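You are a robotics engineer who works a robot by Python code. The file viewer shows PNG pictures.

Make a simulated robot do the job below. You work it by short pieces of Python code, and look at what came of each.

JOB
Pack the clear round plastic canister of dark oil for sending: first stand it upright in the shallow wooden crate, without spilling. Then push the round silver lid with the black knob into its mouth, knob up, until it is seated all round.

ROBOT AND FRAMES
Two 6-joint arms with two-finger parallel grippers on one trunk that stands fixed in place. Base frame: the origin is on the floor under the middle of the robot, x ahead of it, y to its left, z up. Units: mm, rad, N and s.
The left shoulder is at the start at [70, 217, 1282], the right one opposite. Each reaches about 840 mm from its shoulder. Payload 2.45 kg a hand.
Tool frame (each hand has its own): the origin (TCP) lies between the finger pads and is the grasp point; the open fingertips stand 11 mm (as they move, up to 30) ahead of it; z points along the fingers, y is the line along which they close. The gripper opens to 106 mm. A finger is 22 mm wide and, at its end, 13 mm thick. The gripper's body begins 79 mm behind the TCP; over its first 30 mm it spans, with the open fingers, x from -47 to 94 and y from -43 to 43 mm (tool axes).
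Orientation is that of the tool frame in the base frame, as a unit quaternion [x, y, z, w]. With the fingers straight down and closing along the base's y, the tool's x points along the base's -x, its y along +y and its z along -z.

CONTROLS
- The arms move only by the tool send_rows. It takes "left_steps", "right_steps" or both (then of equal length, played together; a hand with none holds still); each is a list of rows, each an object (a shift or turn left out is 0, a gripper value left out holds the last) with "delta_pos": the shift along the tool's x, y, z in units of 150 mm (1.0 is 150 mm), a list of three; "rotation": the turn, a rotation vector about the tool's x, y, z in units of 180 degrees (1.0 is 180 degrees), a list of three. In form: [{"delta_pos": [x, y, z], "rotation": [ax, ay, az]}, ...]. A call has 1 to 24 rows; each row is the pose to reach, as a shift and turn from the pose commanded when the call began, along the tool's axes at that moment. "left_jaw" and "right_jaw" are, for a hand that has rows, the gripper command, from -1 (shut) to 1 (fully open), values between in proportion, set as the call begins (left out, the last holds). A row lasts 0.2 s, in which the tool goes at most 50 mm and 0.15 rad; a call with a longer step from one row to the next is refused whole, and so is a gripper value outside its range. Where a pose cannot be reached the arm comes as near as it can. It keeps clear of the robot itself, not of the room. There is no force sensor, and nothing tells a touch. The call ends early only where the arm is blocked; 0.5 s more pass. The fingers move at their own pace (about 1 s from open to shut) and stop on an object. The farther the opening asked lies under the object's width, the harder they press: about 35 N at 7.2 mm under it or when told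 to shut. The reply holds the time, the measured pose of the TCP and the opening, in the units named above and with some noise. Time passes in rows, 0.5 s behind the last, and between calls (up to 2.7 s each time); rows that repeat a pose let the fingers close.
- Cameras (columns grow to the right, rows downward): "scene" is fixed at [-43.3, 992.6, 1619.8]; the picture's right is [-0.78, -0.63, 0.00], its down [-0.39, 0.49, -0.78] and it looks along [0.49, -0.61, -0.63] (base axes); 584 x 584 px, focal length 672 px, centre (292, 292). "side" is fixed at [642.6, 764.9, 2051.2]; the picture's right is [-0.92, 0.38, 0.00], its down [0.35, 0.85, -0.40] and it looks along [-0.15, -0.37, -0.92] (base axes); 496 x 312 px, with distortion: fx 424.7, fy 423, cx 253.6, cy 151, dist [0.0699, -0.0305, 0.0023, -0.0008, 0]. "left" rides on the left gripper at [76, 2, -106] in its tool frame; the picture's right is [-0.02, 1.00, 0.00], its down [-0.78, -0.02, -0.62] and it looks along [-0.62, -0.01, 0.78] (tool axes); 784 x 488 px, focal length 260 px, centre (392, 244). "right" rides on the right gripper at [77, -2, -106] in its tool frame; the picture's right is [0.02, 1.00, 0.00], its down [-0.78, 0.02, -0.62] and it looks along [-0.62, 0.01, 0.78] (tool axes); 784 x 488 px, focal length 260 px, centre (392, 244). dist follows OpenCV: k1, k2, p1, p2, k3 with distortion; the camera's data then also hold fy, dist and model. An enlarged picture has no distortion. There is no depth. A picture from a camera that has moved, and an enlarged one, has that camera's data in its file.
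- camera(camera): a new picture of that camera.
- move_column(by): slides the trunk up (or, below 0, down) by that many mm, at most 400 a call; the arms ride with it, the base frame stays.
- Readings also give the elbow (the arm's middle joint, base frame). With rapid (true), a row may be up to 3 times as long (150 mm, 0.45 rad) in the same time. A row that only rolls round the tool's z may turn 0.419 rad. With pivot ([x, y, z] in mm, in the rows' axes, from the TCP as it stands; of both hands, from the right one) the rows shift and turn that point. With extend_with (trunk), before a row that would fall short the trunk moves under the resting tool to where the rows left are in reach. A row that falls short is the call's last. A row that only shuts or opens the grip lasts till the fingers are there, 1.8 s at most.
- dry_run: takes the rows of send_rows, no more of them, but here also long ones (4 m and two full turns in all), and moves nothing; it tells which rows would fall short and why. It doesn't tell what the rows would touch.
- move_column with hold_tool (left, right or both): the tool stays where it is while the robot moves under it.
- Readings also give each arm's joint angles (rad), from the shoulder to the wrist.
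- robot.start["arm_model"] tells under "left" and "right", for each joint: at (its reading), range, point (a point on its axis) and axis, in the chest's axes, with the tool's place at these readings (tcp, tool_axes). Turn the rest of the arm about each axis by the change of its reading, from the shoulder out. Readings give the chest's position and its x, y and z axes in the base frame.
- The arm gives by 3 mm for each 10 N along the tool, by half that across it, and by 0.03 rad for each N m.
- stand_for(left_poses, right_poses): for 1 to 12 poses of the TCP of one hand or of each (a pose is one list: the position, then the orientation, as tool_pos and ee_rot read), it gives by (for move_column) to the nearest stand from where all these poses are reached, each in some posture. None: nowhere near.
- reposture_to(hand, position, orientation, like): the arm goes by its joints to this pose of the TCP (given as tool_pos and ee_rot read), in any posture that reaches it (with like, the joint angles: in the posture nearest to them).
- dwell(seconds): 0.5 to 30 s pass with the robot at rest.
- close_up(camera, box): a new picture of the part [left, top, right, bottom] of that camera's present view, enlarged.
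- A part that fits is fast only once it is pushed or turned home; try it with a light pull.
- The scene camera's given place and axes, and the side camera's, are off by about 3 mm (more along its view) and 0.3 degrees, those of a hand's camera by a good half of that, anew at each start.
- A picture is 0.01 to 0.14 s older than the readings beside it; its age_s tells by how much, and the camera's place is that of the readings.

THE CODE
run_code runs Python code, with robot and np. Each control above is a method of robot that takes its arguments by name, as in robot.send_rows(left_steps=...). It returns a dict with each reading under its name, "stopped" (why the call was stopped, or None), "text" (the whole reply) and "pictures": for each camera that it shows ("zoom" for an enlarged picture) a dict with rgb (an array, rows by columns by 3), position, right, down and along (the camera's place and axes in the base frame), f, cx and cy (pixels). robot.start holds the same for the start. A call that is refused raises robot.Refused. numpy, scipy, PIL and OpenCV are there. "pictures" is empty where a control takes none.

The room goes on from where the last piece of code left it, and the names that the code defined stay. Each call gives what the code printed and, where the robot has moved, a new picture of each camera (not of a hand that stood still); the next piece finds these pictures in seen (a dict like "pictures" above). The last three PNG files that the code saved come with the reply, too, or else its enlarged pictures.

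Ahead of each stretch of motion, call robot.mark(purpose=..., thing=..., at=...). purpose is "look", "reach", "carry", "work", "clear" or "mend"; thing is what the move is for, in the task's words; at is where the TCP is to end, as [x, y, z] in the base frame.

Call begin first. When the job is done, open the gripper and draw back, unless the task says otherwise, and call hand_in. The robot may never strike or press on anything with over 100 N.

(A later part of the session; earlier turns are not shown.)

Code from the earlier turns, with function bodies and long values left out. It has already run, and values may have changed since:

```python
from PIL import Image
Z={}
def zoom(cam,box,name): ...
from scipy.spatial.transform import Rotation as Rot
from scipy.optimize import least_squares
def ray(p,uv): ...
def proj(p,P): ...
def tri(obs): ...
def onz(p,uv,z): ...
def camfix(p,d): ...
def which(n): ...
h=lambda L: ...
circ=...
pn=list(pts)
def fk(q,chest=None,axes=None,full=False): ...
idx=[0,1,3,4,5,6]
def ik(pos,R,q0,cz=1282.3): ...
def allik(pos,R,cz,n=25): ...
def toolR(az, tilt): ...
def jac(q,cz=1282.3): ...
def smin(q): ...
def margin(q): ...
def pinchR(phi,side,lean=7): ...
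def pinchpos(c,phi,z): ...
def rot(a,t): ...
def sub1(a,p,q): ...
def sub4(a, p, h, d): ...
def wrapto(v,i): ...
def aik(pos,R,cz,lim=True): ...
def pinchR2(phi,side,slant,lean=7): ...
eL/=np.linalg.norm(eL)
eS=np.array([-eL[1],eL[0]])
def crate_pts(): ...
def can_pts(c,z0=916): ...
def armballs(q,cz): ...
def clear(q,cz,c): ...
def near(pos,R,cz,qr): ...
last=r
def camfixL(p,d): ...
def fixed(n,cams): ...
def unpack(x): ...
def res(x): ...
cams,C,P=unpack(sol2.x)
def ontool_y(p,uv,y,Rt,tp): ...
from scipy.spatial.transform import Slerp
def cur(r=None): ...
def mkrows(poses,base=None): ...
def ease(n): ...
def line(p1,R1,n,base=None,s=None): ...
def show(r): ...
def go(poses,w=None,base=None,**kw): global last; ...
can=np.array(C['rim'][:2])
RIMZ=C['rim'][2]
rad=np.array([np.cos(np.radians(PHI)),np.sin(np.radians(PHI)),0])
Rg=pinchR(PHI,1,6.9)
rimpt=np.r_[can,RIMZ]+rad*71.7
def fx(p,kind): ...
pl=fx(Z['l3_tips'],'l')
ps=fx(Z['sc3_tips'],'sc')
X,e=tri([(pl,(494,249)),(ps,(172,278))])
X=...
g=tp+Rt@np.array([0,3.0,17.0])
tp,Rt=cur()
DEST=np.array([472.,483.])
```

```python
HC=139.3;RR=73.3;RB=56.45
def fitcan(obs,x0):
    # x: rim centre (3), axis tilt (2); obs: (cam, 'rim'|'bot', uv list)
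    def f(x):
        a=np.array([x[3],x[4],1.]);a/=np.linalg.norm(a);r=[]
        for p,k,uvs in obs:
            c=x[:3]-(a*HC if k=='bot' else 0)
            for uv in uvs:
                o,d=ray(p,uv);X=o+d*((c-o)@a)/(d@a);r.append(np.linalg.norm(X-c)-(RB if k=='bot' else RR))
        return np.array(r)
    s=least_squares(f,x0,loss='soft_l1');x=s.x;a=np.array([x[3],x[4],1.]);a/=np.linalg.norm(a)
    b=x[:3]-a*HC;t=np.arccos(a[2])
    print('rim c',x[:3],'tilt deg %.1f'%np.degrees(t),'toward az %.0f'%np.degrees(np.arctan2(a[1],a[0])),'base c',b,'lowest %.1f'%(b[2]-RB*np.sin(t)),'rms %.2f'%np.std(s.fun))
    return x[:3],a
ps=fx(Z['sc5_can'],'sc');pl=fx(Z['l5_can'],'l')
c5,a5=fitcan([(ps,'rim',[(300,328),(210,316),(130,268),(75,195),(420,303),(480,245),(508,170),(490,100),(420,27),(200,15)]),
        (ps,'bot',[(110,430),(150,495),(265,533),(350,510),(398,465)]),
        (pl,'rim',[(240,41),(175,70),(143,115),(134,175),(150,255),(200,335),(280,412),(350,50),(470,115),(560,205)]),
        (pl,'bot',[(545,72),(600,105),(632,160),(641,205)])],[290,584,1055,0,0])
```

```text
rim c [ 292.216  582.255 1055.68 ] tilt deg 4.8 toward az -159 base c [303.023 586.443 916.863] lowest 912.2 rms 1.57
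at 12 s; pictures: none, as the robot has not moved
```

```python
from scipy.interpolate import CubicSpline
CR={k:P[pn.index(k)][:2] for k in 'ABCD'};cc=np.mean(list(CR.values()),0);CP=crate_pts();CP[:,2]=968
print(cc)
tp,Rt=cur();base5=c5-a5*HC
off=tp-base5   # TCP from base centre
def track(poses,q,cz):
    out=[]
    for p,R in poses:
        n=near(p,R,cz,q)
        if n is None: out.append(None);continue
        q=n;out.append(q)
    return out
def canclear(b,a):
    u=np.cross(a,[0,1,0]);u/=np.linalg.norm(u);v=np.cross(a,u);an=np.linspace(0,2*np.pi,48)
    Q=np.vstack([b+a*hh+(RB+hh*.121)*(np.outer(np.cos(an),u)+np.outer(np.sin(an),v)) for hh in (0,15,30,45,60,75)])
    d=(CP-b);ax=d@a;rr=np.linalg.norm(d-np.outer(ax,a),axis=1)
    ins=np.where((rr<RB),np.abs(ax),1e9).min()
    return min(np.linalg.norm(Q[:,None]-CP[None],axis=2).min(),ins)-4.5
DESTB=cc+eL*38+eS*6;print('dest',DESTB)
K=np.array([base5,base5+[10,9,38],base5+[30,20,72],[380,580,998],[440,520,998],np.r_[DESTB+[-2,4],990]])
s=np.r_[0,np.cumsum(np.linalg.norm(np.diff(K,axis=0),axis=1))];cs=CubicSpline(s/s[-1],K)
for dphi in (0,15,25):
    poses=[];cl=[]
    for t in ease(20):
        Rz=rot(np.array([0,0,1.]),np.radians(dphi)*t);b=cs(t);poses.append((b+Rz@off,Rz@Rt));cl.append(canclear(b,Rz@a5))
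    Q=track(poses,np.array(last['left_joint angles']),1458.4)
    print(dphi)
    for (p,R),q,c in list(zip(poses,Q,cl))[1::2]:print('  ',np.round(p),None if q is None else np.round(q[idx],2),round(c))
```

```text
[452.395 450.894]
dest [474.905 482.092]
0
   [ 357.  610. 1070.] [-0.08  1.22  1.23  1.28 -1.51 -1.51] 31
   [ 362.  615. 1090.] [-0.06  1.25  1.23  1.3  -1.54 -1.51] 32
   [ 372.  627. 1119.] [ 0.07  1.24  1.18  1.25 -1.64 -1.55] 36
   [ 396.  628. 1142.] [ 0.3   1.13  1.11  1.06 -1.78 -1.6 ] 32
   [ 431.  605. 1145.] [ 0.48  0.99  1.06  0.86 -1.86 -1.61] 24
   [ 462.  577. 1146.] [ 0.58  0.88  1.04  0.72 -1.91 -1.59] 22
   [ 486.  552. 1146.] [ 0.65  0.79  1.03  0.63 -1.93 -1.57] 22
   [ 505.  530. 1143.] [ 0.7   0.72  1.    0.55 -1.94 -1.56] 23
   [ 520.  516. 1139.] [ 0.74  0.66  0.97  0.5  -1.93 -1.55] 33
   [ 525.  510. 1137.] [ 0.76  0.64  0.95  0.48 -1.92 -1.55] 39
15
   [ 357.  611. 1070.] [-0.08  1.22  1.23  1.29 -1.51 -1.51] 31
   [ 361.  616. 1090.] [-0.06  1.25  1.23  1.31 -1.54 -1.49] 32
   [ 371.  630. 1119.] [ 0.07  1.24  1.17  1.26 -1.63 -1.51] 36
   [ 393.  633. 1142.] [ 0.3   1.14  1.08  1.07 -1.77 -1.53] 32
   [ 427.  612. 1145.] [ 0.48  1.    1.04  0.88 -1.85 -1.5 ] 23
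   [ 457.  586. 1146.] [ 0.58  0.9   1.02  0.76 -1.89 -1.44] 22
   [ 480.  562. 1146.] [ 0.64  0.82  1.01  0.68 -1.91 -1.38] 22
   [ 498.  542. 1143.] [ 0.69  0.76  0.99  0.62 -1.92 -1.34] 24
   [ 512.  528. 1139.] [ 0.72  0.71  0.96  0.57 -1.91 -1.31] 34
   [ 517.  523. 1137.] [ 0.74  0.69  0.95  0.55 -1.91 -1.3 ] 39
25
   [ 357.  611. 1070.] [-0.08  1.22  1.23  1.29 -1.5  -1.5 ] 31
   [ 361.  617. 1090.] [-0.06  1.25  1.22  1.31 -1.53 -1.48] 32
   [ 370.  632. 1119.] [ 0.07  1.24  1.16  1.26 -1.63 -1.48] 36
   [ 391.  636. 1142.] [ 0.3   1.14  1.07  1.08 -1.76 -1.48] 32
   [ 424.  616. 1145.] [ 0.47  1.02  1.03  0.9  -1.84 -1.42] 23
   [ 453.  591. 1146.] [ 0.57  0.92  1.01  0.79 -1.88 -1.34] 22
   [ 475.  568. 1146.] [ 0.62  0.85  1.01  0.73 -1.9  -1.25] 23
   [ 492.  548. 1143.] [ 0.66  0.79  1.    0.67 -1.9  -1.18] 25
   [ 505.  535. 1139.] [ 0.69  0.74  0.98  0.63 -1.9  -1.14] 34
   [ 510.  530. 1137.] [ 0.71  0.73  0.97  0.61 -1.9  -1.13] 40
at 12 s; pictures: none, as the robot has not moved
```

```python
poses=[]
for t in ease(20):
    Rz=rot(np.array([0,0,1.]),np.radians(15)*t);poses.append((cs(t)+Rz@off,Rz@Rt))
d=robot.dry_run(left_steps=mkrows(poses));print(d['text'])
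p=zoom('left',[90,30,450,300],'l6_can')
a=Z['l5_can']['rgb'].astype(int);b=p['rgb'].astype(int)
Image.fromarray(np.clip(np.abs(a-b)*4,0,255).astype(np.uint8)).save('diff.png')
```

```text
every row is in reach
l6_can {'position': array([ 342.4,  689.2, 1168.3]), 'right': array([ 0.928,  0.35 , -0.125]), 'down': array([ 0.348, -0.699,  0.625]), 'along': array([ 0.131, -0.624, -0.771]), 'f': 469.8, 'cx': 612.5, 'cy': 386.8, 'age_s': 0.089, 'rgb': (488, 784, 3)}
at 12 s; pictures: scene, side, l6_can.png, diff.png
```

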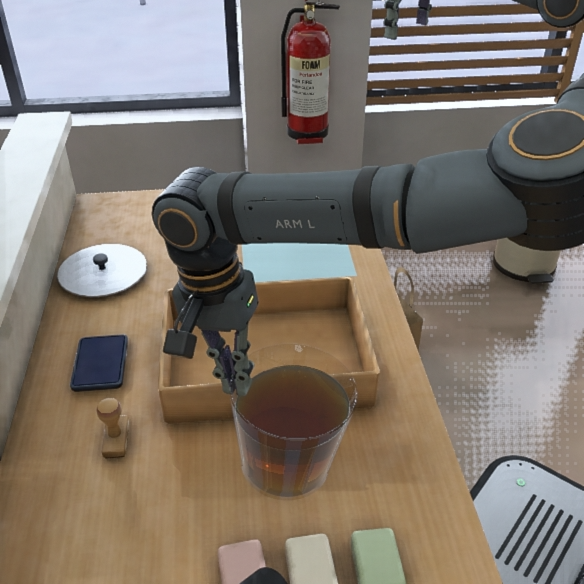

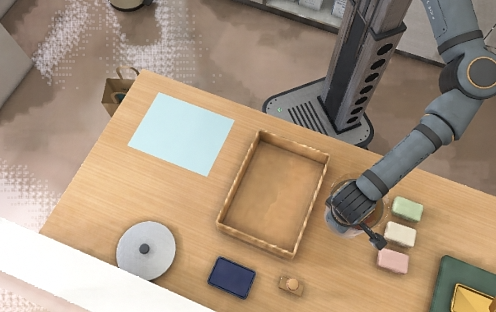

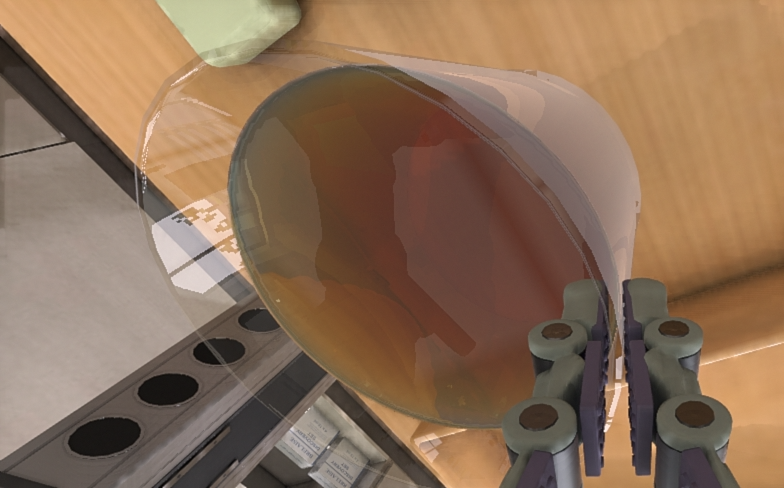

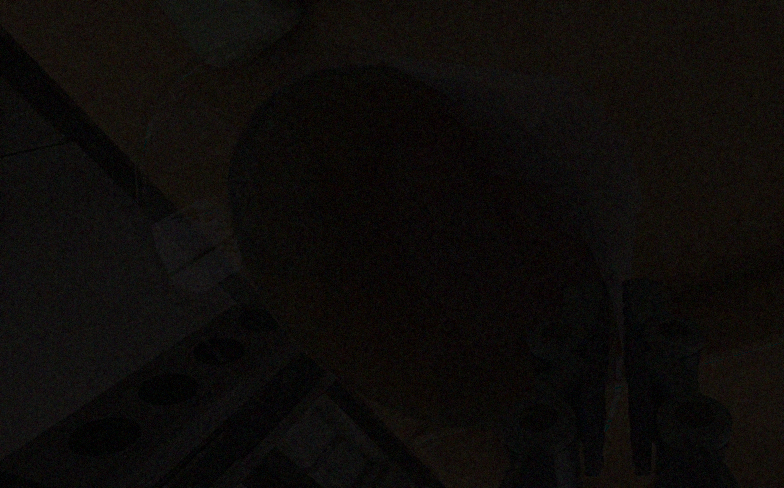

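```python
tp,Rt=cur()
b1=base5+[34,22,80]
K1=np.array([base5,base5+[11,9,40],b1]);cs1=CubicSpline([0,.48,1],K1)
poses=[(cs1(t)+off,Rt) for t in ease(10)]
Q=track(poses,np.array(last['left_joint angles']),1458.4);print([None if q is None else round(q[1],2) for q in Q])
go(poses)
if last['stopped'] is None and last['left_grip_width']<5.6:
    K2=np.array([b1,[390,565,999],[445,514,998],np.r_[DESTB+[-2,3],988]]);s=np.r_[0,np.cumsum(np.linalg.norm(np.diff(K2,axis=0),axis=1))];cs2=CubicSpline(s/s[-1],K2)
    poses2=[]
    for t in ease(16):
        Rz=rot(np.array([0,0,1.]),np.radians(15)*t);poses2.append((cs2(t)+Rz@off,Rz@Rt))
    go(poses2,base=poses[-1])
p=zoom('left',[90,30,450,300],'l7_can')
p=zoom('scene',[140,190,380,430],'sc7_can')
```

```text
[np.float64(1.21), np.float64(1.23), np.float64(1.24), np.float64(1.25), np.float64(1.25), np.float64(1.24), np.float64(1.21), np.float64(1.19), np.float64(1.17), np.float64(1.16)]
{'t': 14.9, 'stopped': None, 'left_tool_pos': [392.4, 632.4, 1143.6], 'left_ee_rot': [0.559, 0.827, -0.056, -0.031], 'left_grip_width': 4.6, 'left_joint angles': [0.216, 1.197, 0.0, 1.152, 1.152, -1.744, -1.576], 'chest position': [6.0, 5.4, 1458.5]}
{'t': 18.8, 'stopped': None, 'left_tool_pos': [516.9, 522.1, 1135.6], 'left_ee_rot': [0.446, 0.893, -0.054, -0.025], 'left_grip_width': 4.6, 'left_joint angles': [0.688, 0.707, 0.0, 1.028, 0.585, -1.922, -1.269], 'chest position': [7.8, 3.6, 1458.8]}
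l7_can {'position': array([ 482.1,  592.4, 1240.5]), 'right': array([ 0.807,  0.578, -0.121]), 'down': array([ 0.516, -0.59 ,  0.621]), 'along': array([ 0.288, -0.564, -0.774]), 'f': 469.8, 'cx': 612.5, 'cy': 386.8, 'age_s': 0.074, 'rgb': (488, 784, 3)}
sc7_can {'position': array([ -43.3,  992.6, 1619.8]), 'right': array([-0.778, -0.628,  0.   ]), 'down': array([-0.393,  0.488, -0.779]), 'along': array([ 0.489, -0.607, -0.626]), 'f': 1635.8, 'cx': 369.9, 'cy': 248.2, 'age_s': 0.063, 'rgb': (584, 584, 3)}
at 19 s; pictures: scene, left, side, l7_can.png, sc7_can.png
```

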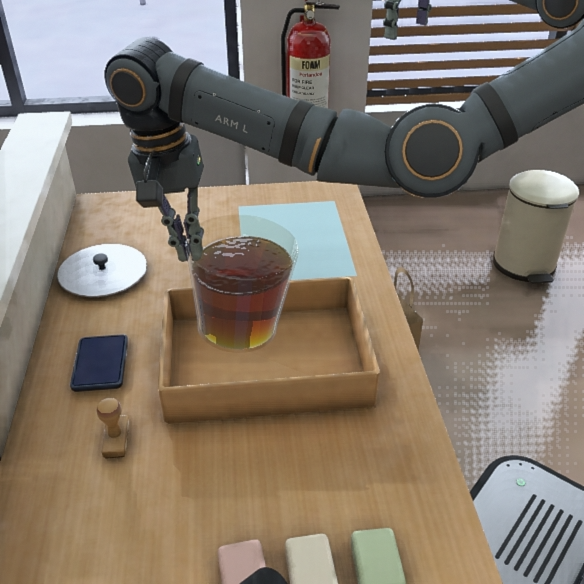

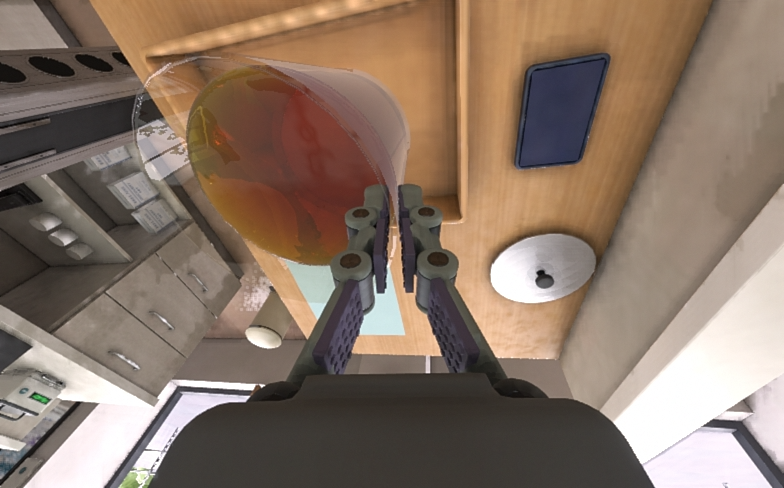

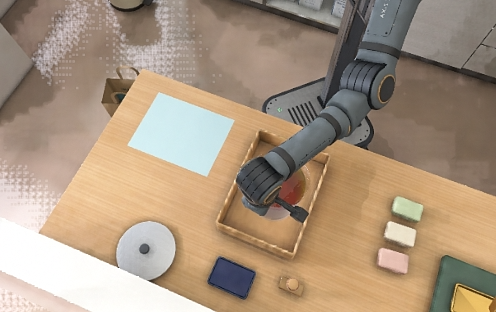

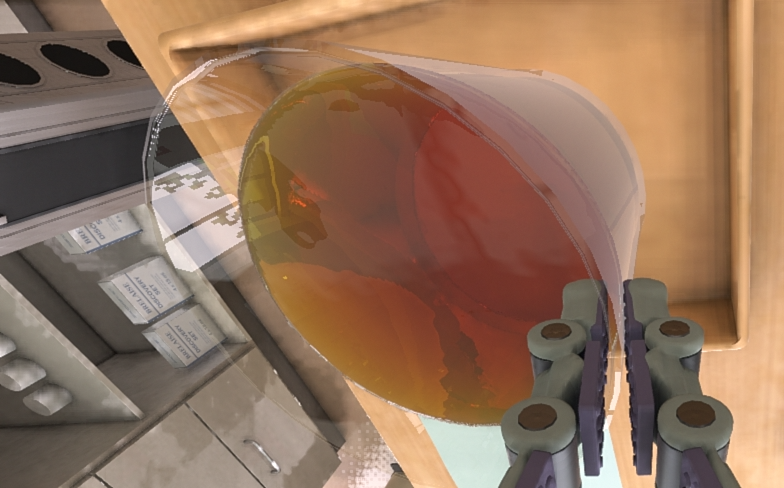

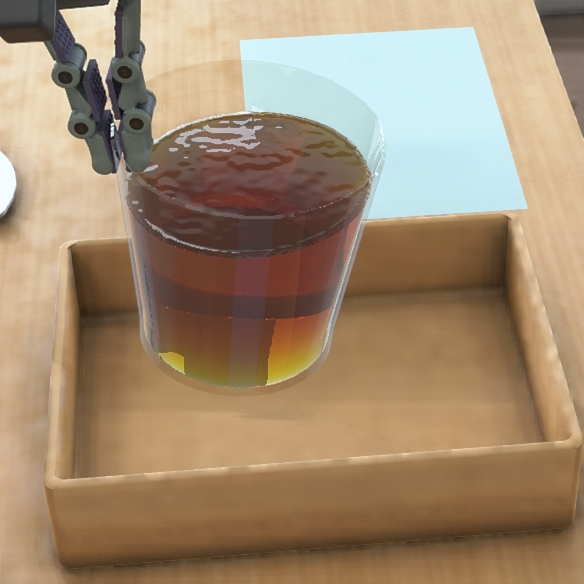

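```python
ps=fx(Z['sc7_can'],'sc');pl=fx(Z['l7_can'],'l')
c7,a7=fitcan([(ps,'rim',[(245,60),(320,73),(368,103),(386,140),(365,185),(320,208),(255,218),(190,208),(135,180)]),
        (ps,'bot',[(140,335),(165,372),(245,395),(305,378),(333,345)]),
        (pl,'rim',[(262,46),(205,62),(160,100),(143,165),(152,235),(195,315),(350,54),(470,117),(560,205)]),
        (pl,'bot',[(545,71),(605,105),(637,160),(645,205)])],[465,480,1125,0,0])
b7=c7-a7*HC;print('in crate',(b7[:2]-cc)@eL,(b7[:2]-cc)@eS)
s_,l_,i_,l2=fx(Z['sc_crate'],'sc'),fixed('l_crate',cams),fx(Z['si_crate'],'si'),fixed('l2_crate',cams)
print('floor A',tri([(s_,(75,212)),(l_,(387,430))]));print('floor B',tri([(s_,(466,186)),(l_,(166,247)),(i_,(201,50)),(l2,(243,396))]))
p=zoom('left',[480,220,610,310],'l7_lid')
```

```text
rim c [ 462.239  477.449 1125.962] tilt deg 5.5 toward az -141 base c [472.601 485.756 987.297] lowest 981.9 rms 0.56
in crate 38.977831769950065 10.216636608249905
floor A (array([622.647, 478.128, 908.912]), [3.4, 3.4])
floor B (array([423.022, 280.965, 910.627]), [1.2, 0.2, 1.0, 0.6])
l7_lid {'position': array([ 483.3,  592.7, 1240.5]), 'right': array([ 0.807,  0.578, -0.121]), 'down': array([ 0.516, -0.59 ,  0.622]), 'along': array([ 0.288, -0.564, -0.774]), 'f': 1409.3, 'cx': -437.6, 'cy': 130.1, 'age_s': 0.063, 'rgb': (488, 784, 3)}
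at 20 s; pictures: l7_lid.png
```

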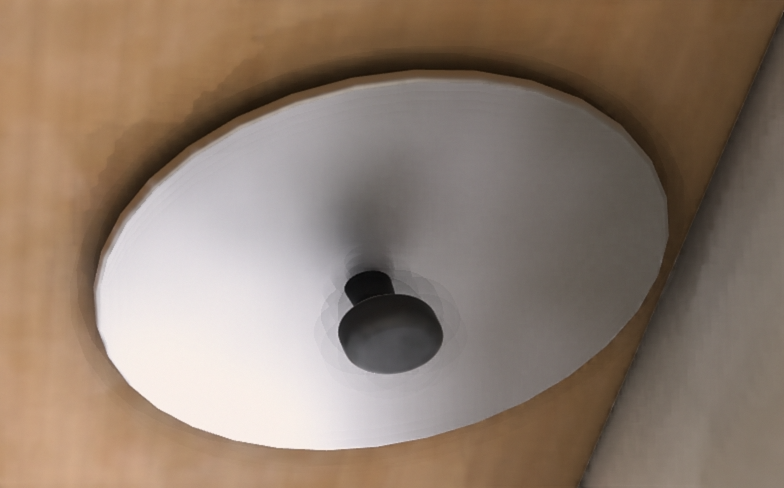

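```python
tp,Rt=cur()
out=-np.r_[a7[:2],0]/np.linalg.norm(a7[:2])
shift=np.r_[-eS*3,0]
zs=[2,7,15,25,36,47,56,63,68,71.5,74.5,77.5,80.3,82.5,84,84.5]
poses=[]
for z in zs:
    k=np.clip((z-71.5)/13,0,1)
    poses.append((tp+[0,0,-z]+out*12.5*k+shift*min(1,z/60),Rt))
robot.mark(purpose='carry',thing='canister of dark oil',at=[float(v) for v in poses[-1][0]])
print([None if q is None else round(margin(q),2) for q in track(poses,np.array(last['left_joint angles']),1458.4)])
go(poses)
p=zoom('left',[90,30,450,300],'l8_can')
p=zoom('scene',[160,235,340,415],'sc8_can')
```

```text
[np.float64(0.11), np.float64(0.12), np.float64(0.14), np.float64(0.16), np.float64(0.19), np.float64(0.22), np.float64(0.24), np.float64(0.26), np.float64(0.28), np.float64(0.29), np.float64(0.31), np.float64(0.33), np.float64(0.35), np.float64(0.36), np.float64(0.38), np.float64(0.38)]
{'t': 23.2, 'stopped': None, 'left_tool_pos': [530.0, 528.4, 1051.7], 'left_ee_rot': [0.446, 0.893, -0.06, -0.028], 'left_grip_width': 3.2, 'left_joint angles': [0.792, 0.606, 0.0, 0.648, 0.438, -1.663, -1.398], 'chest position': [7.2, 2.9, 1458.9]}
l8_can {'position': array([ 495.5,  599. , 1157. ]), 'right': array([ 0.805,  0.578, -0.132]), 'down': array([ 0.522, -0.585,  0.62 ]), 'along': array([ 0.281, -0.569, -0.773]), 'f': 469.8, 'cx': 612.5, 'cy': 386.8, 'age_s': 0.09, 'rgb': (488, 784, 3)}
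sc8_can {'position': array([ -43.3,  992.6, 1619.8]), 'right': array([-0.778, -0.628,  0.   ]), 'down': array([-0.393,  0.488, -0.779]), 'along': array([ 0.489, -0.607, -0.626]), 'f': 2181.1, 'cx': 428.3, 'cy': 184.9, 'age_s': 0.083, 'rgb': (584, 584, 3)}
at 23 s; pictures: scene, left, side, l8_can.png, sc8_can.png
```

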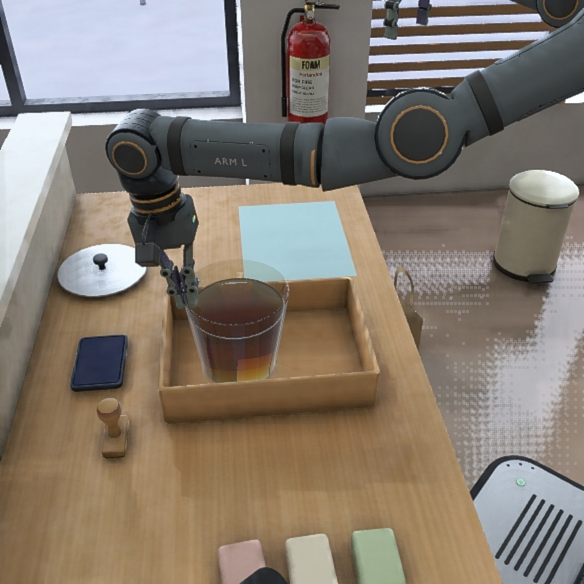

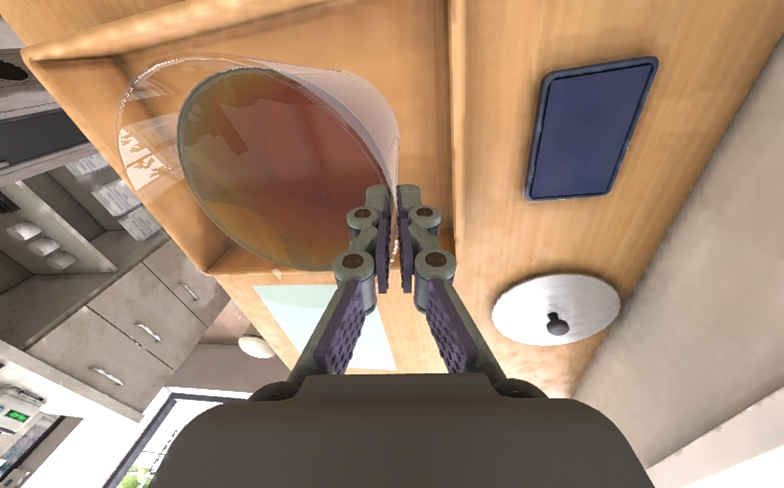

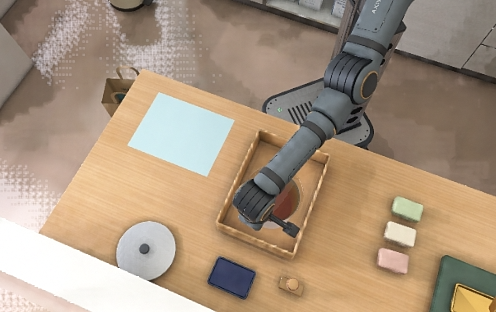

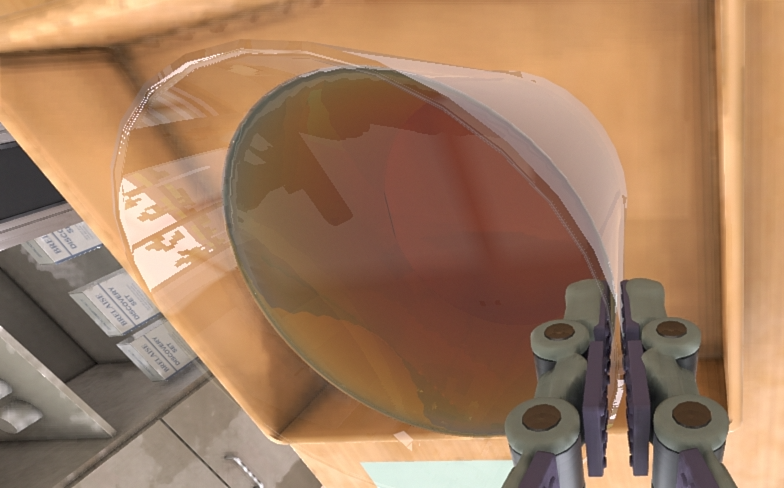

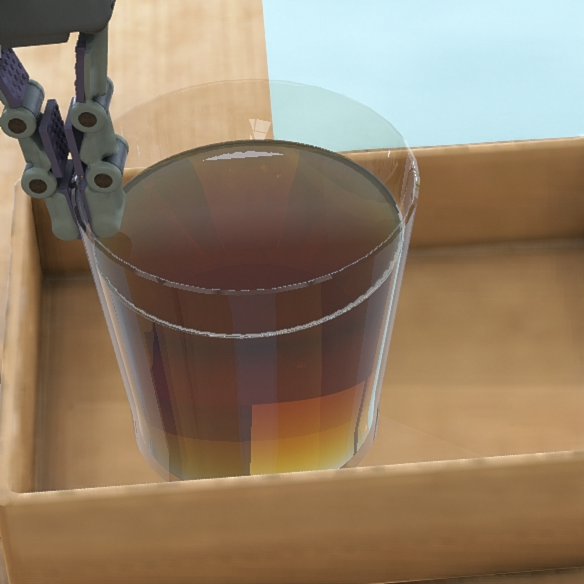

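```python
ps=fx(Z['sc8_can'],'sc');pl=fx(Z['l8_can'],'l')
c8,a8=fitcan([(ps,'rim',[(260,79),(340,95),(395,128),(419,180),(395,235),(330,275),(235,294),(150,280),(100,245),(170,90)]),
        (ps,'bot',[(135,440),(160,475),(378,425),(358,460)]),
        (pl,'rim',[(245,40),(185,58),(135,100),(114,170),(125,250),(175,340),(350,51),(470,117),(560,205)]),
        (pl,'bot',[(530,73),(585,105),(617,160),(626,205)])],[472,484,1049,0,0])
# lid refit
lo=[(fx(Z['l7_lid'],'l'),[(96,300),(115,232),(175,165),(270,110),(430,77),(560,97),(640,153),(668,230),(645,305),(560,385),(440,436),(330,450),(230,439),(140,395)])]
lo+=[(fixed(n,cams),uv) for n,uv in circ['lid']]
def fl(x): return np.array([np.hypot(*(onz(p,uv,x[2])[:2]-x[:2]))-x[3] for p,U in lo for uv in U])
s=least_squares(fl,[826,462,909,77],loss='soft_l1');print('lid',s.x,np.std(s.fun));LID=s.x
pl7=lo[0][0]
print('knob top',tri([(pl7,(392,345)),(fixed('sc_lid',cams),(281,211)),(fixed('si_lid',cams),(236,152)),(fixed('l_lid',cams),(379,309))]))
print('knob mid',tri([(pl7,(390.5,334)),(fixed('sc_lid',cams),(281,225)),(fixed('si_lid',cams),(236,152)),(fixed('l_lid',cams),(379,302))]))
print('stem foot',tri([(pl7,(368,287)),(fixed('sc_lid',cams),(291,271)),(fixed('l_lid',cams),(378,268))]))
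d=(np.array([826,462,929])-pl7['position'])@pl7['along'];print('knob dia approx',np.linalg.norm(onz(pl7,(339,337),929)-onz(pl7,(443,333),929)),78/3413.9*((np.array([826,462,929])-ps['position'])@ps['along']))
```

```text
rim c [ 474.524  483.579 1048.147] tilt deg 1.1 toward az -130 base c [476.196 485.576 908.871] lowest 907.8 rms 0.66
lid [827.089 462.356 908.756  77.572] 0.782021278471613
knob top (array([825.521, 462.508, 934.92 ]), [0.5, 1.0, 0.6, 0.6])
knob mid (array([826.782, 462.35 , 929.454]), [0.9, 0.2, 0.8, 0.4])
stem foot (array([828.159, 461.97 , 908.505]), [0.5, 0.3, 0.5])
knob dia approx 27.543574655461367 27.05345142680955
at 23 s; pictures: none, as the robot has not moved
```

```python
CANC=np.array([476.,485.3]);knob=np.array([827.,462.3,929.5])
def can_pts(c,z0=909.3):
    a=np.linspace(0,2*np.pi,36,endpoint=False)
    return np.vstack([np.c_[c[0]+r*np.cos(a),c[1]+r*np.sin(a),np.full(36,z0+hh)] for r,hh in((73.3,139.3),(69,105),(65,70))])
def clear(q,cz,c):
    B=armballs(q,cz)
    d=lambda Q:(np.linalg.norm(B[:,None,:3]-Q[None],axis=2)-B[:,3:]).min()
    n=B[:,:2]@[.7071,.7071];tb=np.where(n>403,B[:,2]-900.5,np.hypot(403-n,np.maximum(B[:,2]-900.5,0)))-B[:,3]
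    return np.round([d(CP),d(can_pts(c)),tb.min()])
print('fk err',fk(last['left_joint angles'],last['chest position'])[0]-cur()[0])
rows=[]
for az in range(20,40,2):
    for tilt in range(52,70,2):
      for cz in range(1120,1260,10):
        R=toolR(az,tilt);pos=knob-R[:,2]*17
        for q in aik(pos,R,cz):
            if margin(q)>.15 and abs(q[4])<2 and q[3]>.56:
                rows.append((az,tilt,cz,np.linalg.norm(pos-217*R[:,2]-[70.4,216.7,cz]),q,clear(q,cz,CANC)))
rows.sort(key=lambda r:-r[5].min())
for r in rows[:16]:print(r[:3],round(r[3]),np.round(r[4][idx],2),r[5])
```

```text
fk err [-1.874 -1.382  4.661]
(26, 56, 1160) 612 [ 1.1   0.28  0.56 -0.15 -0.73 -2.81] [29. 29. 52.]
(28, 58, 1170) 612 [ 1.07  0.26  0.56 -0.24 -0.68 -2.71] [27. 35. 48.]
(26, 58, 1170) 611 [ 1.06  0.28  0.58 -0.17 -0.68 -2.78] [26. 29. 48.]
(28, 60, 1180) 612 [ 1.04  0.26  0.57 -0.27 -0.63 -2.67] [25. 35. 45.]
(24, 60, 1190) 611 [ 1.01  0.28  0.57 -0.14 -0.59 -2.81] [28. 24. 45.]
(24, 62, 1200) 612 [ 0.99  0.28  0.57 -0.18 -0.52 -2.77] [26. 24. 41.]
(28, 56, 1150) 612 [ 1.11  0.27  0.57 -0.2  -0.76 -2.76] [24. 34. 52.]
(24, 58, 1170) 610 [ 1.04  0.29  0.6  -0.1  -0.67 -2.85] [25. 23. 48.]
(24, 58, 1180) 612 [ 1.05  0.29  0.57 -0.11 -0.64 -2.84] [31. 23. 48.]
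(24, 60, 1180) 609 [ 1.01  0.29  0.61 -0.13 -0.62 -2.82] [23. 24. 45.]
(26, 56, 1150) 611 [ 1.1   0.28  0.59 -0.14 -0.76 -2.82] [23. 29. 52.]
(26, 60, 1180) 610 [ 1.02  0.27  0.59 -0.2  -0.62 -2.74] [23. 30. 45.]
(28, 62, 1190) 612 [ 1.01  0.26  0.57 -0.32 -0.57 -2.62] [23. 36. 41.]
(30, 58, 1160) 612 [ 1.09  0.25  0.56 -0.29 -0.71 -2.66] [23. 40. 48.]
(26, 54, 1130) 612 [ 1.16  0.28  0.57 -0.12 -0.82 -2.85] [22. 28. 56.]
(26, 62, 1190) 610 [ 0.99  0.27  0.59 -0.24 -0.56 -2.7 ] [22. 30. 41.]
at 23 s; pictures: none, as the robot has not moved
```

```python
tp,Rt=cur()
RL=toolR(27,58);GL=knob-RL[:,2]*17
P1=np.array([745.,425,1085])
up=-Rt[:,2]
K=np.array([tp,tp+up*25,tp+up*48+[6,-2,0],[600,500,1112],[680,455,1104],P1]);s=np.r_[0,np.cumsum(np.linalg.norm(np.diff(K,axis=0),axis=1))]
from scipy.interpolate import PchipInterpolator
cs=PchipInterpolator(s,K);sl=Slerp([0,1],Rot.from_matrix([Rt,RL]))
N=24;u=np.arange(1,N+1)/N
def trap(u,a=.2):
    v=1/(1-a);return np.where(u<a,v*u*u/(2*a),np.where(u>1-a,1-v*(1-u)**2/(2*a),v*(u-a/2)))
ss=trap(u,.12)*s[-1];rr=trap(np.clip((u-3/24)/(1-3/24),0,1),.2)
posesA=[(cs(a),sl(min(b,1)).as_matrix()) for a,b in zip(ss,rr)]
Q=track(posesA,np.array(last['left_joint angles']),1458.5)
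for (p,R),q in list(zip(posesA,Q)):print(np.round(p),None if q is None else (np.round(q[idx],2),clear(q,1458.5,CANC)), round((p+R[:,2]*28)[2]))
q=Q[-1]
for cz in (1400,1330,1260,1210,1172):
    q=near(P1,RL,cz,q);print(cz,np.round(q[idx],2),clear(q,cz,CANC))
for t in (.25,.5,.75,1):
    p=P1+(GL-RL[:,2]*45-P1)*t;q=near(p,RL,1172,q);print(np.round(p),np.round(q[idx],2),clear(q,1172,CANC))
q=near(GL,RL,1172,q);print(np.round(GL),np.round(q[idx],2),clear(q,1172,CANC))
```

```text
[ 530.  529. 1054.] (array([ 0.87,  0.59,  0.53,  0.39, -1.62, -1.43]), array([148.,  67., 215.])) 1026
[ 530.  530. 1061.] (array([ 0.87,  0.6 ,  0.55,  0.4 , -1.64, -1.43]), array([155.,  74., 222.])) 1033
[ 532.  530. 1073.] (array([ 0.87,  0.6 ,  0.58,  0.4 , -1.68, -1.42]), array([167.,  86., 233.])) 1045
[ 535.  530. 1087.] (array([ 0.87,  0.61,  0.62,  0.4 , -1.71, -1.42]), array([181., 100., 247.])) 1059
[ 540.  530. 1099.] (array([ 0.87,  0.61,  0.67,  0.38, -1.73, -1.44]), array([193., 112., 260.])) 1071
[ 548.  529. 1103.] (array([ 0.86,  0.59,  0.71,  0.34, -1.73, -1.47]), array([197., 117., 264.])) 1075
[ 559.  523. 1107.] (array([ 0.85,  0.56,  0.76,  0.29, -1.72, -1.52]), array([201., 121., 268.])) 1079
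[ 572.  516. 1109.] (array([ 0.82,  0.53,  0.83,  0.23, -1.7 , -1.57]), array([204., 124., 270.])) 1082
[ 585.  508. 1111.] (array([ 0.8 ,  0.5 ,  0.88,  0.16, -1.67, -1.63]), array([205., 126., 271.])) 1084
[ 598.  501. 1112.] (array([ 0.78,  0.46,  0.93,  0.1 , -1.63, -1.7 ]), array([203., 127., 270.])) 1085
[ 610.  495. 1112.] (array([ 0.76,  0.43,  0.97,  0.04, -1.58, -1.76]), array([200., 127., 268.])) 1085
[ 621.  488. 1111.] (array([ 0.73,  0.4 ,  1.01, -0.01, -1.53, -1.83]), array([197., 127., 264.])) 1085
[ 633.  481. 1110.] (array([ 0.7 ,  0.38,  1.04, -0.07, -1.47, -1.9 ]), array([193., 126., 260.])) 1085
[ 645.  474. 1109.] (array([ 0.68,  0.35,  1.07, -0.11, -1.4 , -1.96]), array([189., 125., 255.])) 1085
[ 656.  468. 1107.] (array([ 0.65,  0.33,  1.09, -0.16, -1.33, -2.03]), array([185., 124., 250.])) 1084
[ 668.  461. 1106.] (array([ 0.63,  0.31,  1.1 , -0.19, -1.24, -2.1 ]), array([181., 123., 244.])) 1084
[ 680.  455. 1104.] (array([ 0.61,  0.29,  1.1 , -0.23, -1.16, -2.17]), array([177., 122., 238.])) 1083
[ 691.  449. 1102.] (array([ 0.6 ,  0.28,  1.09, -0.25, -1.06, -2.24]), array([172., 121., 231.])) 1082
[ 703.  444. 1099.] (array([ 0.59,  0.27,  1.08, -0.27, -0.96, -2.32]), array([167., 119., 223.])) 1081
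[ 715.  438. 1096.] (array([ 0.58,  0.26,  1.05, -0.28, -0.85, -2.4 ]), array([161., 117., 215.])) 1078
[ 727.  433. 1092.] (array([ 0.59,  0.25,  1.  , -0.29, -0.75, -2.46]), array([156., 117., 207.])) 1076
[ 737.  428. 1088.] (array([ 0.61,  0.25,  0.94, -0.3 , -0.67, -2.51]), array([153., 119., 200.])) 1073
[ 743.  426. 1086.] (array([ 0.62,  0.24,  0.9 , -0.3 , -0.61, -2.54]), array([151., 120., 196.])) 1071
[ 745.  425. 1085.] (array([ 0.63,  0.24,  0.88, -0.3 , -0.6 , -2.55]), array([150., 120., 195.])) 1070
1400 [ 0.62  0.27  1.08 -0.21 -0.77 -2.64] [150. 115. 195.]
1330 [ 0.66  0.29  1.22 -0.14 -0.95 -2.71] [117.  92. 163.]
1260 [ 0.75  0.31  1.3  -0.1  -1.11 -2.77] [ 68.  70. 112.]
1210 [ 0.84  0.31  1.32 -0.09 -1.21 -2.81] [37. 58. 82.]
1172 [ 0.91  0.31  1.32 -0.09 -1.28 -2.84] [17. 52. 62.]
[ 754.  428. 1054.] [ 0.88  0.31  1.27 -0.09 -1.2  -2.82] [14. 44. 54.]
[ 763.  432. 1024.] [ 0.86  0.3   1.2  -0.11 -1.11 -2.8 ] [14. 37. 49.]
[771. 435. 993.] [ 0.85  0.29  1.12 -0.12 -1.02 -2.78] [13. 33. 46.]
[780. 438. 962.] [ 0.85  0.28  1.01 -0.14 -0.92 -2.76] [ 4. 33. 46.]
[814. 456. 939.] [ 1.06  0.27  0.57 -0.21 -0.67 -2.74] [27. 32. 48.]
at 23 s; pictures: none, as the robot has not moved
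```

```python
RL=toolR(27,60);GL=knob-RL[:,2]*17;CZ=1186
P1=np.array([768.,433,1098])
K=np.array([tp,tp+up*25,tp+up*48+[6,-2,0],[605,500,1112],[690,460,1108],P1]);s=np.r_[0,np.cumsum(np.linalg.norm(np.diff(K,axis=0),axis=1))]
cs=PchipInterpolator(s,K);sl=Slerp([0,1],Rot.from_matrix([Rt,RL]))
ss=trap(u,.12)*s[-1]
posesA=[(cs(a),sl(min(b,1)).as_matrix()) for a,b in zip(ss,rr)]
Q=track(posesA,np.array(last['left_joint angles']),1458.5)
print([None if q is None else round(margin(q),2) for q in Q],Q[-1])
q=Q[-1]
for cz in (1400,1330,1260,1210,CZ):
    q=near(P1,RL,cz,q);print(cz,np.round(q[idx],2),clear(q,cz,CANC))
for p in ([790,444,1060],[802,450,1020],[806,452,985],[809,454,962],GL):
    q=near(np.array(p),RL,CZ,q);print(np.round(p),np.round(q[idx],2),clear(q,CZ,CANC))
print(robot.dry_run(left_steps=mkrows(posesA))['text'])
print(robot.stand_for(left_poses=[[float(v) for v in list(GL)+list(Rot.from_matrix(RL).as_quat())]])['text'])
```

```text
[np.float64(0.38), np.float64(0.36), np.float64(0.33), np.float64(0.29), np.float64(0.28), np.float64(0.28), np.float64(0.3), np.float64(0.32), np.float64(0.36), np.float64(0.4), np.float64(0.45), np.float64(0.51), np.float64(0.57), np.float64(0.64), np.float64(0.71), np.float64(0.69), np.float64(0.68), np.float64(0.67), np.float64(0.66), np.float64(0.63), np.float64(0.56), np.float64(0.52), np.float64(0.5), np.float64(0.49)] [ 0.745  0.236  0.     0.715 -0.365 -0.51  -2.511]
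1400 [ 0.72  0.26  0.94 -0.24 -0.7  -2.63] [163. 123. 205.]
1330 [ 0.75  0.28  1.1  -0.17 -0.88 -2.72] [130.  97. 181.]
1260 [ 0.83  0.3   1.18 -0.13 -1.03 -2.78] [ 79.  74. 131.]
1210 [ 0.92  0.3   1.19 -0.12 -1.13 -2.82] [ 48.  61. 101.]
1186 [ 0.97  0.3   1.19 -0.11 -1.17 -2.84] [35. 57. 88.]
[ 790  444 1060] [ 0.99  0.29  1.02 -0.13 -1.02 -2.82] [40. 47. 94.]
[ 802  450 1020] [ 0.99  0.29  0.88 -0.15 -0.88 -2.79] [40. 37. 95.]
[806 452 985] [ 0.98  0.28  0.79 -0.18 -0.79 -2.76] [39. 32. 91.]
[809 454 962] [ 0.99  0.27  0.71 -0.2  -0.71 -2.74] [32. 30. 69.]
[814. 456. 938.] [ 1.03  0.26  0.56 -0.25 -0.61 -2.7 ] [27. 32. 45.]
every row is in reach
by: None
at 23 s; pictures: scene, side
```

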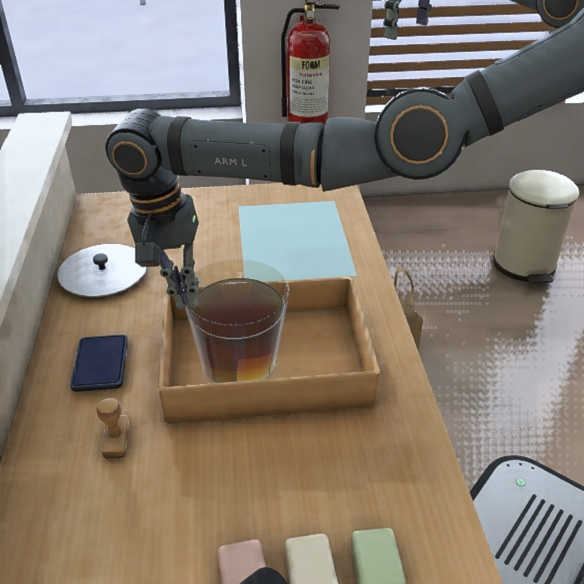

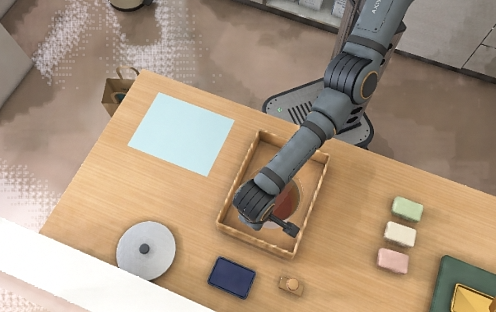

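```python
dz=1458.5-CZ
for az,tilt,czz in ((27,60,1186),(27,60,1160),(24,62,1190),(26,65,1200),(22,60,1180)):
    R=toolR(az,tilt);G=knob-R[:,2]*17;d=np.array([0,0,1458.5-czz])
    ps_=posesA[3::4]+[(G+d+[-8,-3,40],R),(G+d,R)]
    print(az,tilt,czz,robot.dry_run(left_steps=mkrows(ps_))['text'],'|',robot.stand_for(left_poses=[[float(v) for v in list(G)+list(Rot.from_matrix(R).as_quat())]])['text'])
for back in (5,10,20,30):
    G=GL-back*np.array([.95,.31,0]);print(back,robot.stand_for(left_poses=[[float(v) for v in list(G)+list(Rot.from_matrix(RL).as_quat())]])['text'])
```

```text
27 60 1186 every row is in reach | by: None
27 60 1160 every row is in reach | by: None
24 62 1190 every row is in reach | by: -400.0
26 65 1200 every row is in reach | by: -400.0
22 60 1180 every row is in reach | by: None
5 by: -400.0
10 by: -400.0
20 by: -400.0
30 by: -400.0
at 23 s; pictures: scene, side
```

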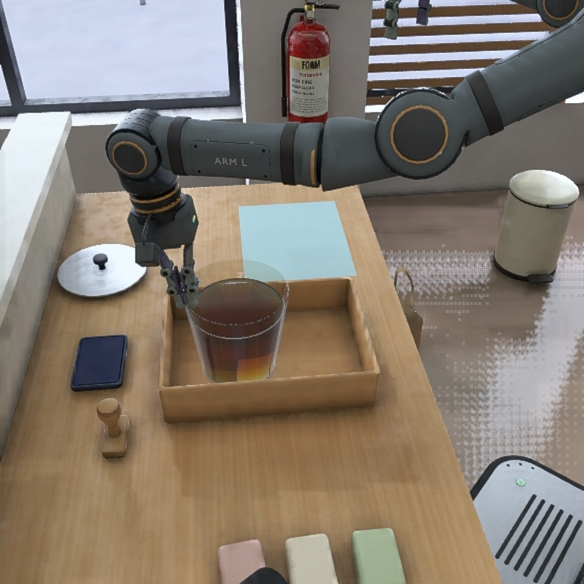

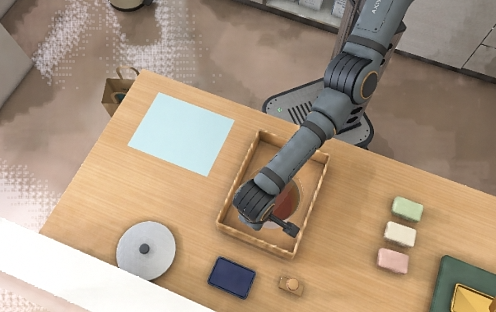

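```python
robot.mark(purpose='clear',thing='canister of dark oil',at=[float(v) for v in tp+up*48])
B0=cur()
go([B0],w=54)
robot.mark(purpose='reach',thing='silver lid with the black knob',at=[float(v) for v in GL])
go(posesA,base=B0)
p=zoom('scene',[160,235,340,415],'sc9_can')
p=zoom('side',[215,140,335,240],'si9_can')
```

```text
{'t': 24.7, 'stopped': None, 'left_tool_pos': [527.8, 527.4, 1052.0], 'left_ee_rot': [0.446, 0.893, -0.054, -0.024], 'left_grip_width': 54.1, 'left_joint angles': [0.764, 0.611, 0.0, 0.682, 0.456, -1.662, -1.388], 'chest position': [6.0, 1.9, 1459.6]}
{'t': 30.5, 'stopped': None, 'left_tool_pos': [768.2, 433.3, 1097.9], 'left_ee_rot': [0.84, 0.204, 0.489, -0.12], 'left_grip_width': 54.1, 'left_joint angles': [0.712, 0.237, 0.0, 0.775, -0.372, -0.531, -2.499], 'chest position': [6.3, 0.7, 1458.9]}
sc9_can {'position': array([ -43.3,  992.6, 1619.8]), 'right': array([-0.778, -0.628,  0.   ]), 'down': array([-0.393,  0.488, -0.779]), 'along': array([ 0.489, -0.607, -0.626]), 'f': 2181.1, 'cx': 428.3, 'cy': 184.9, 'age_s': 0.08, 'rgb': (584, 584, 3)}
si9_can {'position': array([ 642.6,  764.9, 2051.2]), 'right': array([-0.925,  0.381,  0.   ]), 'down': array([ 0.35 ,  0.849, -0.396]), 'along': array([-0.151, -0.366, -0.918]), 'f': 1322.4, 'cx': 181.5, 'cy': 34.4, 'age_s': 0.08, 'rgb': (312, 496, 3)}
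at 31 s; pictures: scene, left, side, sc9_can.png, si9_can.png
```

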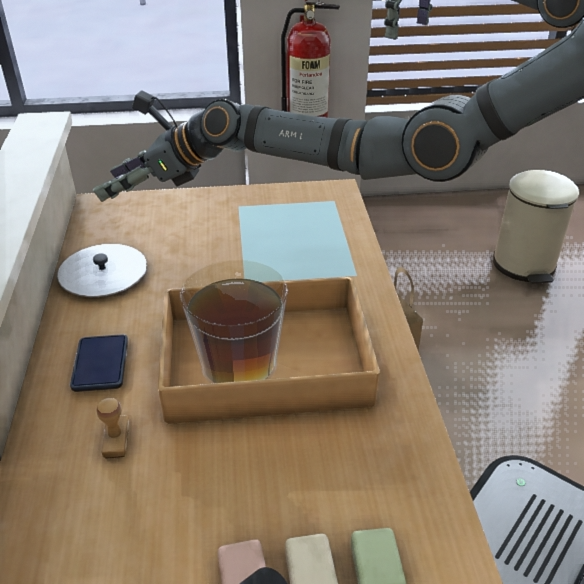

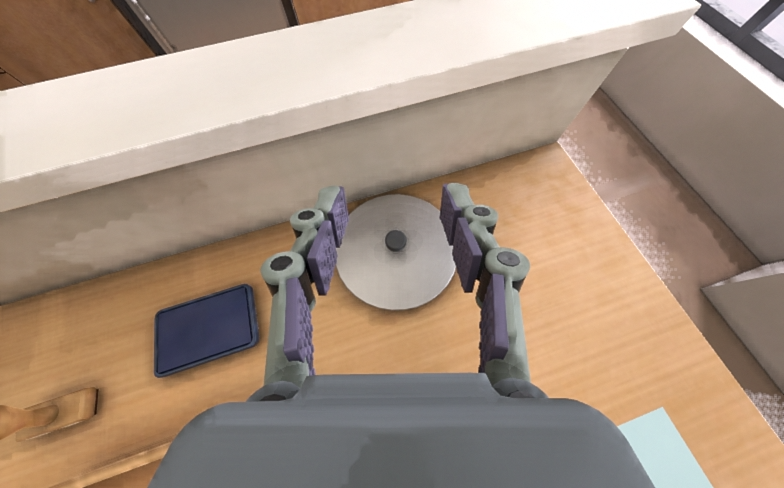

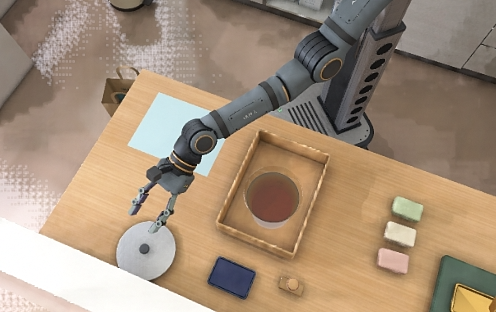

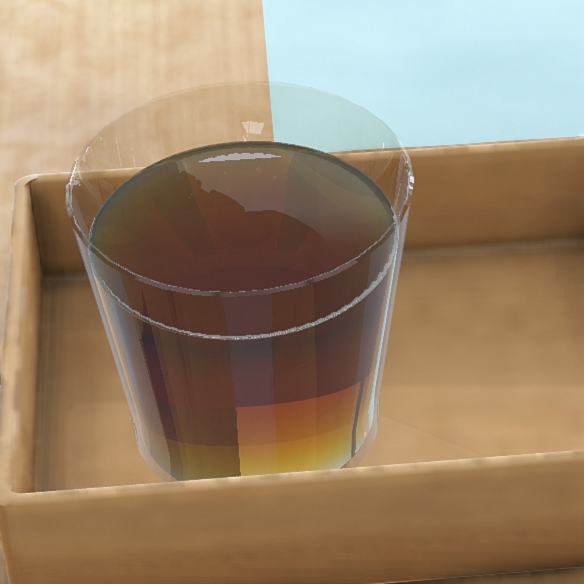

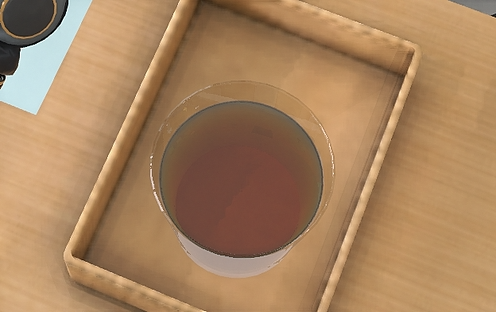

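```python
p=zoom('side',[230,170,320,226.6],'si9_can2');Image.fromarray(p['rgb']).resize((992,624),Image.LANCZOS).save('si9_can2.png')
p=zoom('scene',[172,240,297,365],'sc9_can2')
p=zoom('left',[295,187,497,313],'l9_lid')
pl=fx(seen['left'],'l')
for z in (1040,1055,1070):
    print(z,[round(onz(pl,uv,z)[:2]@[.7071,.7071]) for uv in[(0,181),(400,84),(698,8)]])
print('foot',[round(onz(pl,uv,900.5)[:2]@[.7071,.7071]) for uv in[(0,305),(558,141)]])
print('corner',tri([(pl,(699,7)),(fx(seen['scene'],'sc'),(71,112))]))
```

```text
si9_can2 {'position': array([ 642.6,  764.9, 2051.2]), 'right': array([-0.925,  0.381,  0.   ]), 'down': array([ 0.35 ,  0.849, -0.396]), 'along': array([-0.151, -0.366, -0.918]), 'f': 2338.3, 'cx': 130.5, 'cy': -104.9, 'age_s': 0.08, 'rgb': (312, 496, 3)}
sc9_can2 {'position': array([ -43.3,  992.6, 1619.8]), 'right': array([-0.778, -0.628,  0.   ]), 'down': array([-0.393,  0.488, -0.779]), 'along': array([ 0.489, -0.607, -0.626]), 'f': 3140.7, 'cx': 560.6, 'cy': 242.9, 'age_s': 0.08, 'rgb': (584, 584, 3)}
l9_lid {'position': array([ 721.2,  407.5, 1218. ]), 'right': array([ 0.451, -0.892, -0.023]), 'down': array([-0.83 , -0.411, -0.377]), 'along': array([ 0.327,  0.189, -0.926]), 'f': 1006.7, 'cx': 376.5, 'cy': 220.8, 'age_s': 0.087, 'rgb': (488, 784, 3)}
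1040 [1027, 1023, 1025]
1055 [1007, 1004, 1005]
1070 [988, 984, 986]
foot [1000, 1002]
corner (array([1081.832,  298.778, 1077.996]), [0.2, 0.2])
at 31 s; pictures: si9_can2.png, sc9_can2.png, l9_lid.png
```

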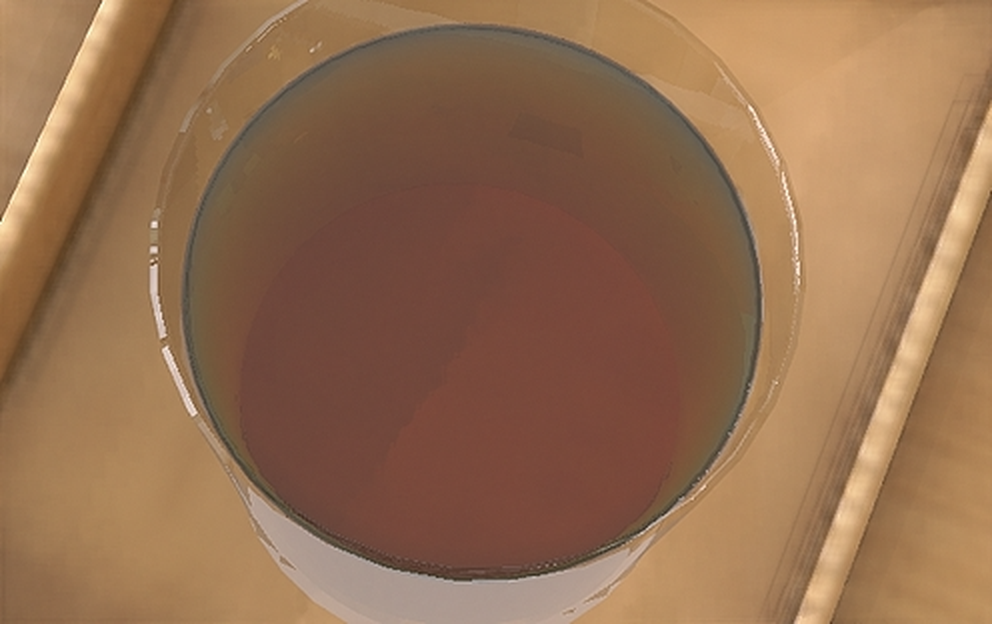

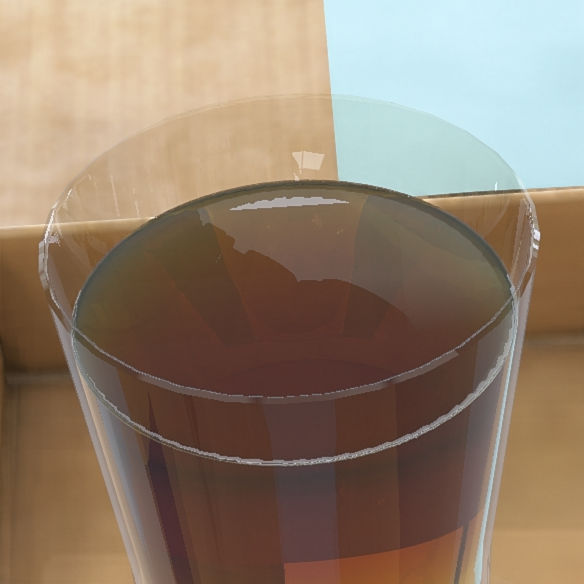

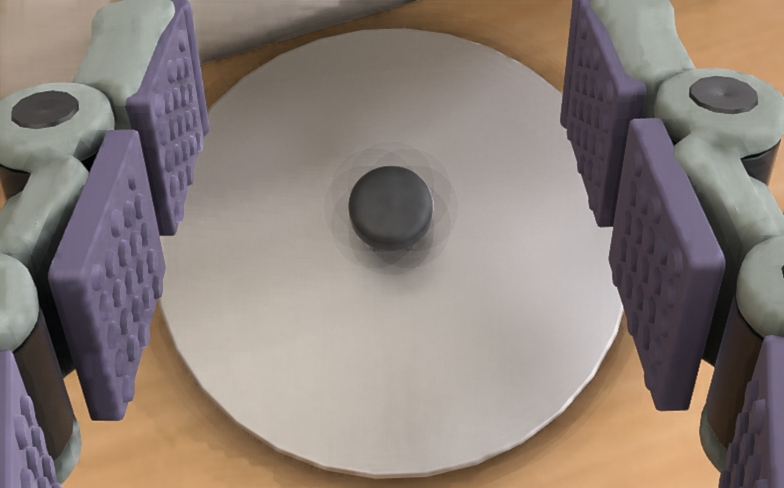

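```python
def fitcirc(obs,x0,free=(0,1,2,3)):
    x0=np.array(x0,float);fr=list(free)
    def f(y):
        x=x0.copy();x[fr]=y
        return np.array([np.hypot(*(onz(p,uv,x[2])[:2]-x[:2]))-x[3] for p,U in obs for uv in U])
    s=least_squares(f,x0[fr],loss='soft_l1');x=x0.copy();x[fr]=s.x;print(x,'rms %.2f'%np.std(s.fun));return x
o_si=[(fx(Z['si9_can2'],'si'),h([(149,270),(151,210),(180,128),(240,45),(305,0),(650,0),(725,63),(772,130),(803,240),(797,335),(778,395),(735,465),(190,415),(160,342)])),
      (fx(Z['si9_can'],'si'),[(245,80),(200,89)])]
o_sc=[(fx(Z['sc9_can2'],'sc'),[(39,255),(50,208),(100,155),(200,110),(315,93),(420,110),(490,150),(528,195),(542,240),(525,295),(457,357),(390,387),(290,402),(200,396),(140,378),(75,335)])]
RIM=fitcirc(o_si+o_sc,[477,485,1048,73.3])
fitcirc(o_si,[477,485,RIM[2],73.3],(0,1,3));fitcirc(o_sc,[477,485,RIM[2],73.3],(0,1,3))
pl9=fx(Z['l9_lid'],'l')
LID=fitcirc([(pl9,[(390,28),(300,43),(230,85),(480,45),(545,80),(163,310),(200,385),(280,450),(390,473),(500,450),(570,398),(615,325)])],[827,462,908.8,77.5],(0,1,3))
print('knob',onz(pl9,(390.5,208),930))
r=robot.move_column(by=float(CZ-1459),hold_tool='left');last=r;show(r);print(r['left_elbow'],r['right_tool_pos'])
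```

```text
[ 476.548  483.981 1045.973   73.511] rms 0.54
[ 476.489  483.926 1045.973   73.683] rms 0.32
[ 476.593  484.129 1045.973   73.271] rms 0.61
[827.978 465.106 908.8    77.526] rms 0.40
knob [827.472 464.212 930.   ]
{'t': 35.1, 'stopped': None, 'left_tool_pos': [769.0, 433.4, 1098.7], 'left_ee_rot': [0.84, 0.204, 0.489, -0.119], 'left_grip_width': 54.1, 'left_joint angles': [0.942, 0.302, 0.0, 1.225, -0.12, -1.169, -2.827], 'chest position': [4.7, 0.9, 1191.4]}
[316.3, 306.2, 1050.1] [642.4, -216.1, 934.0]
at 35 s; pictures: scene, right, side
```

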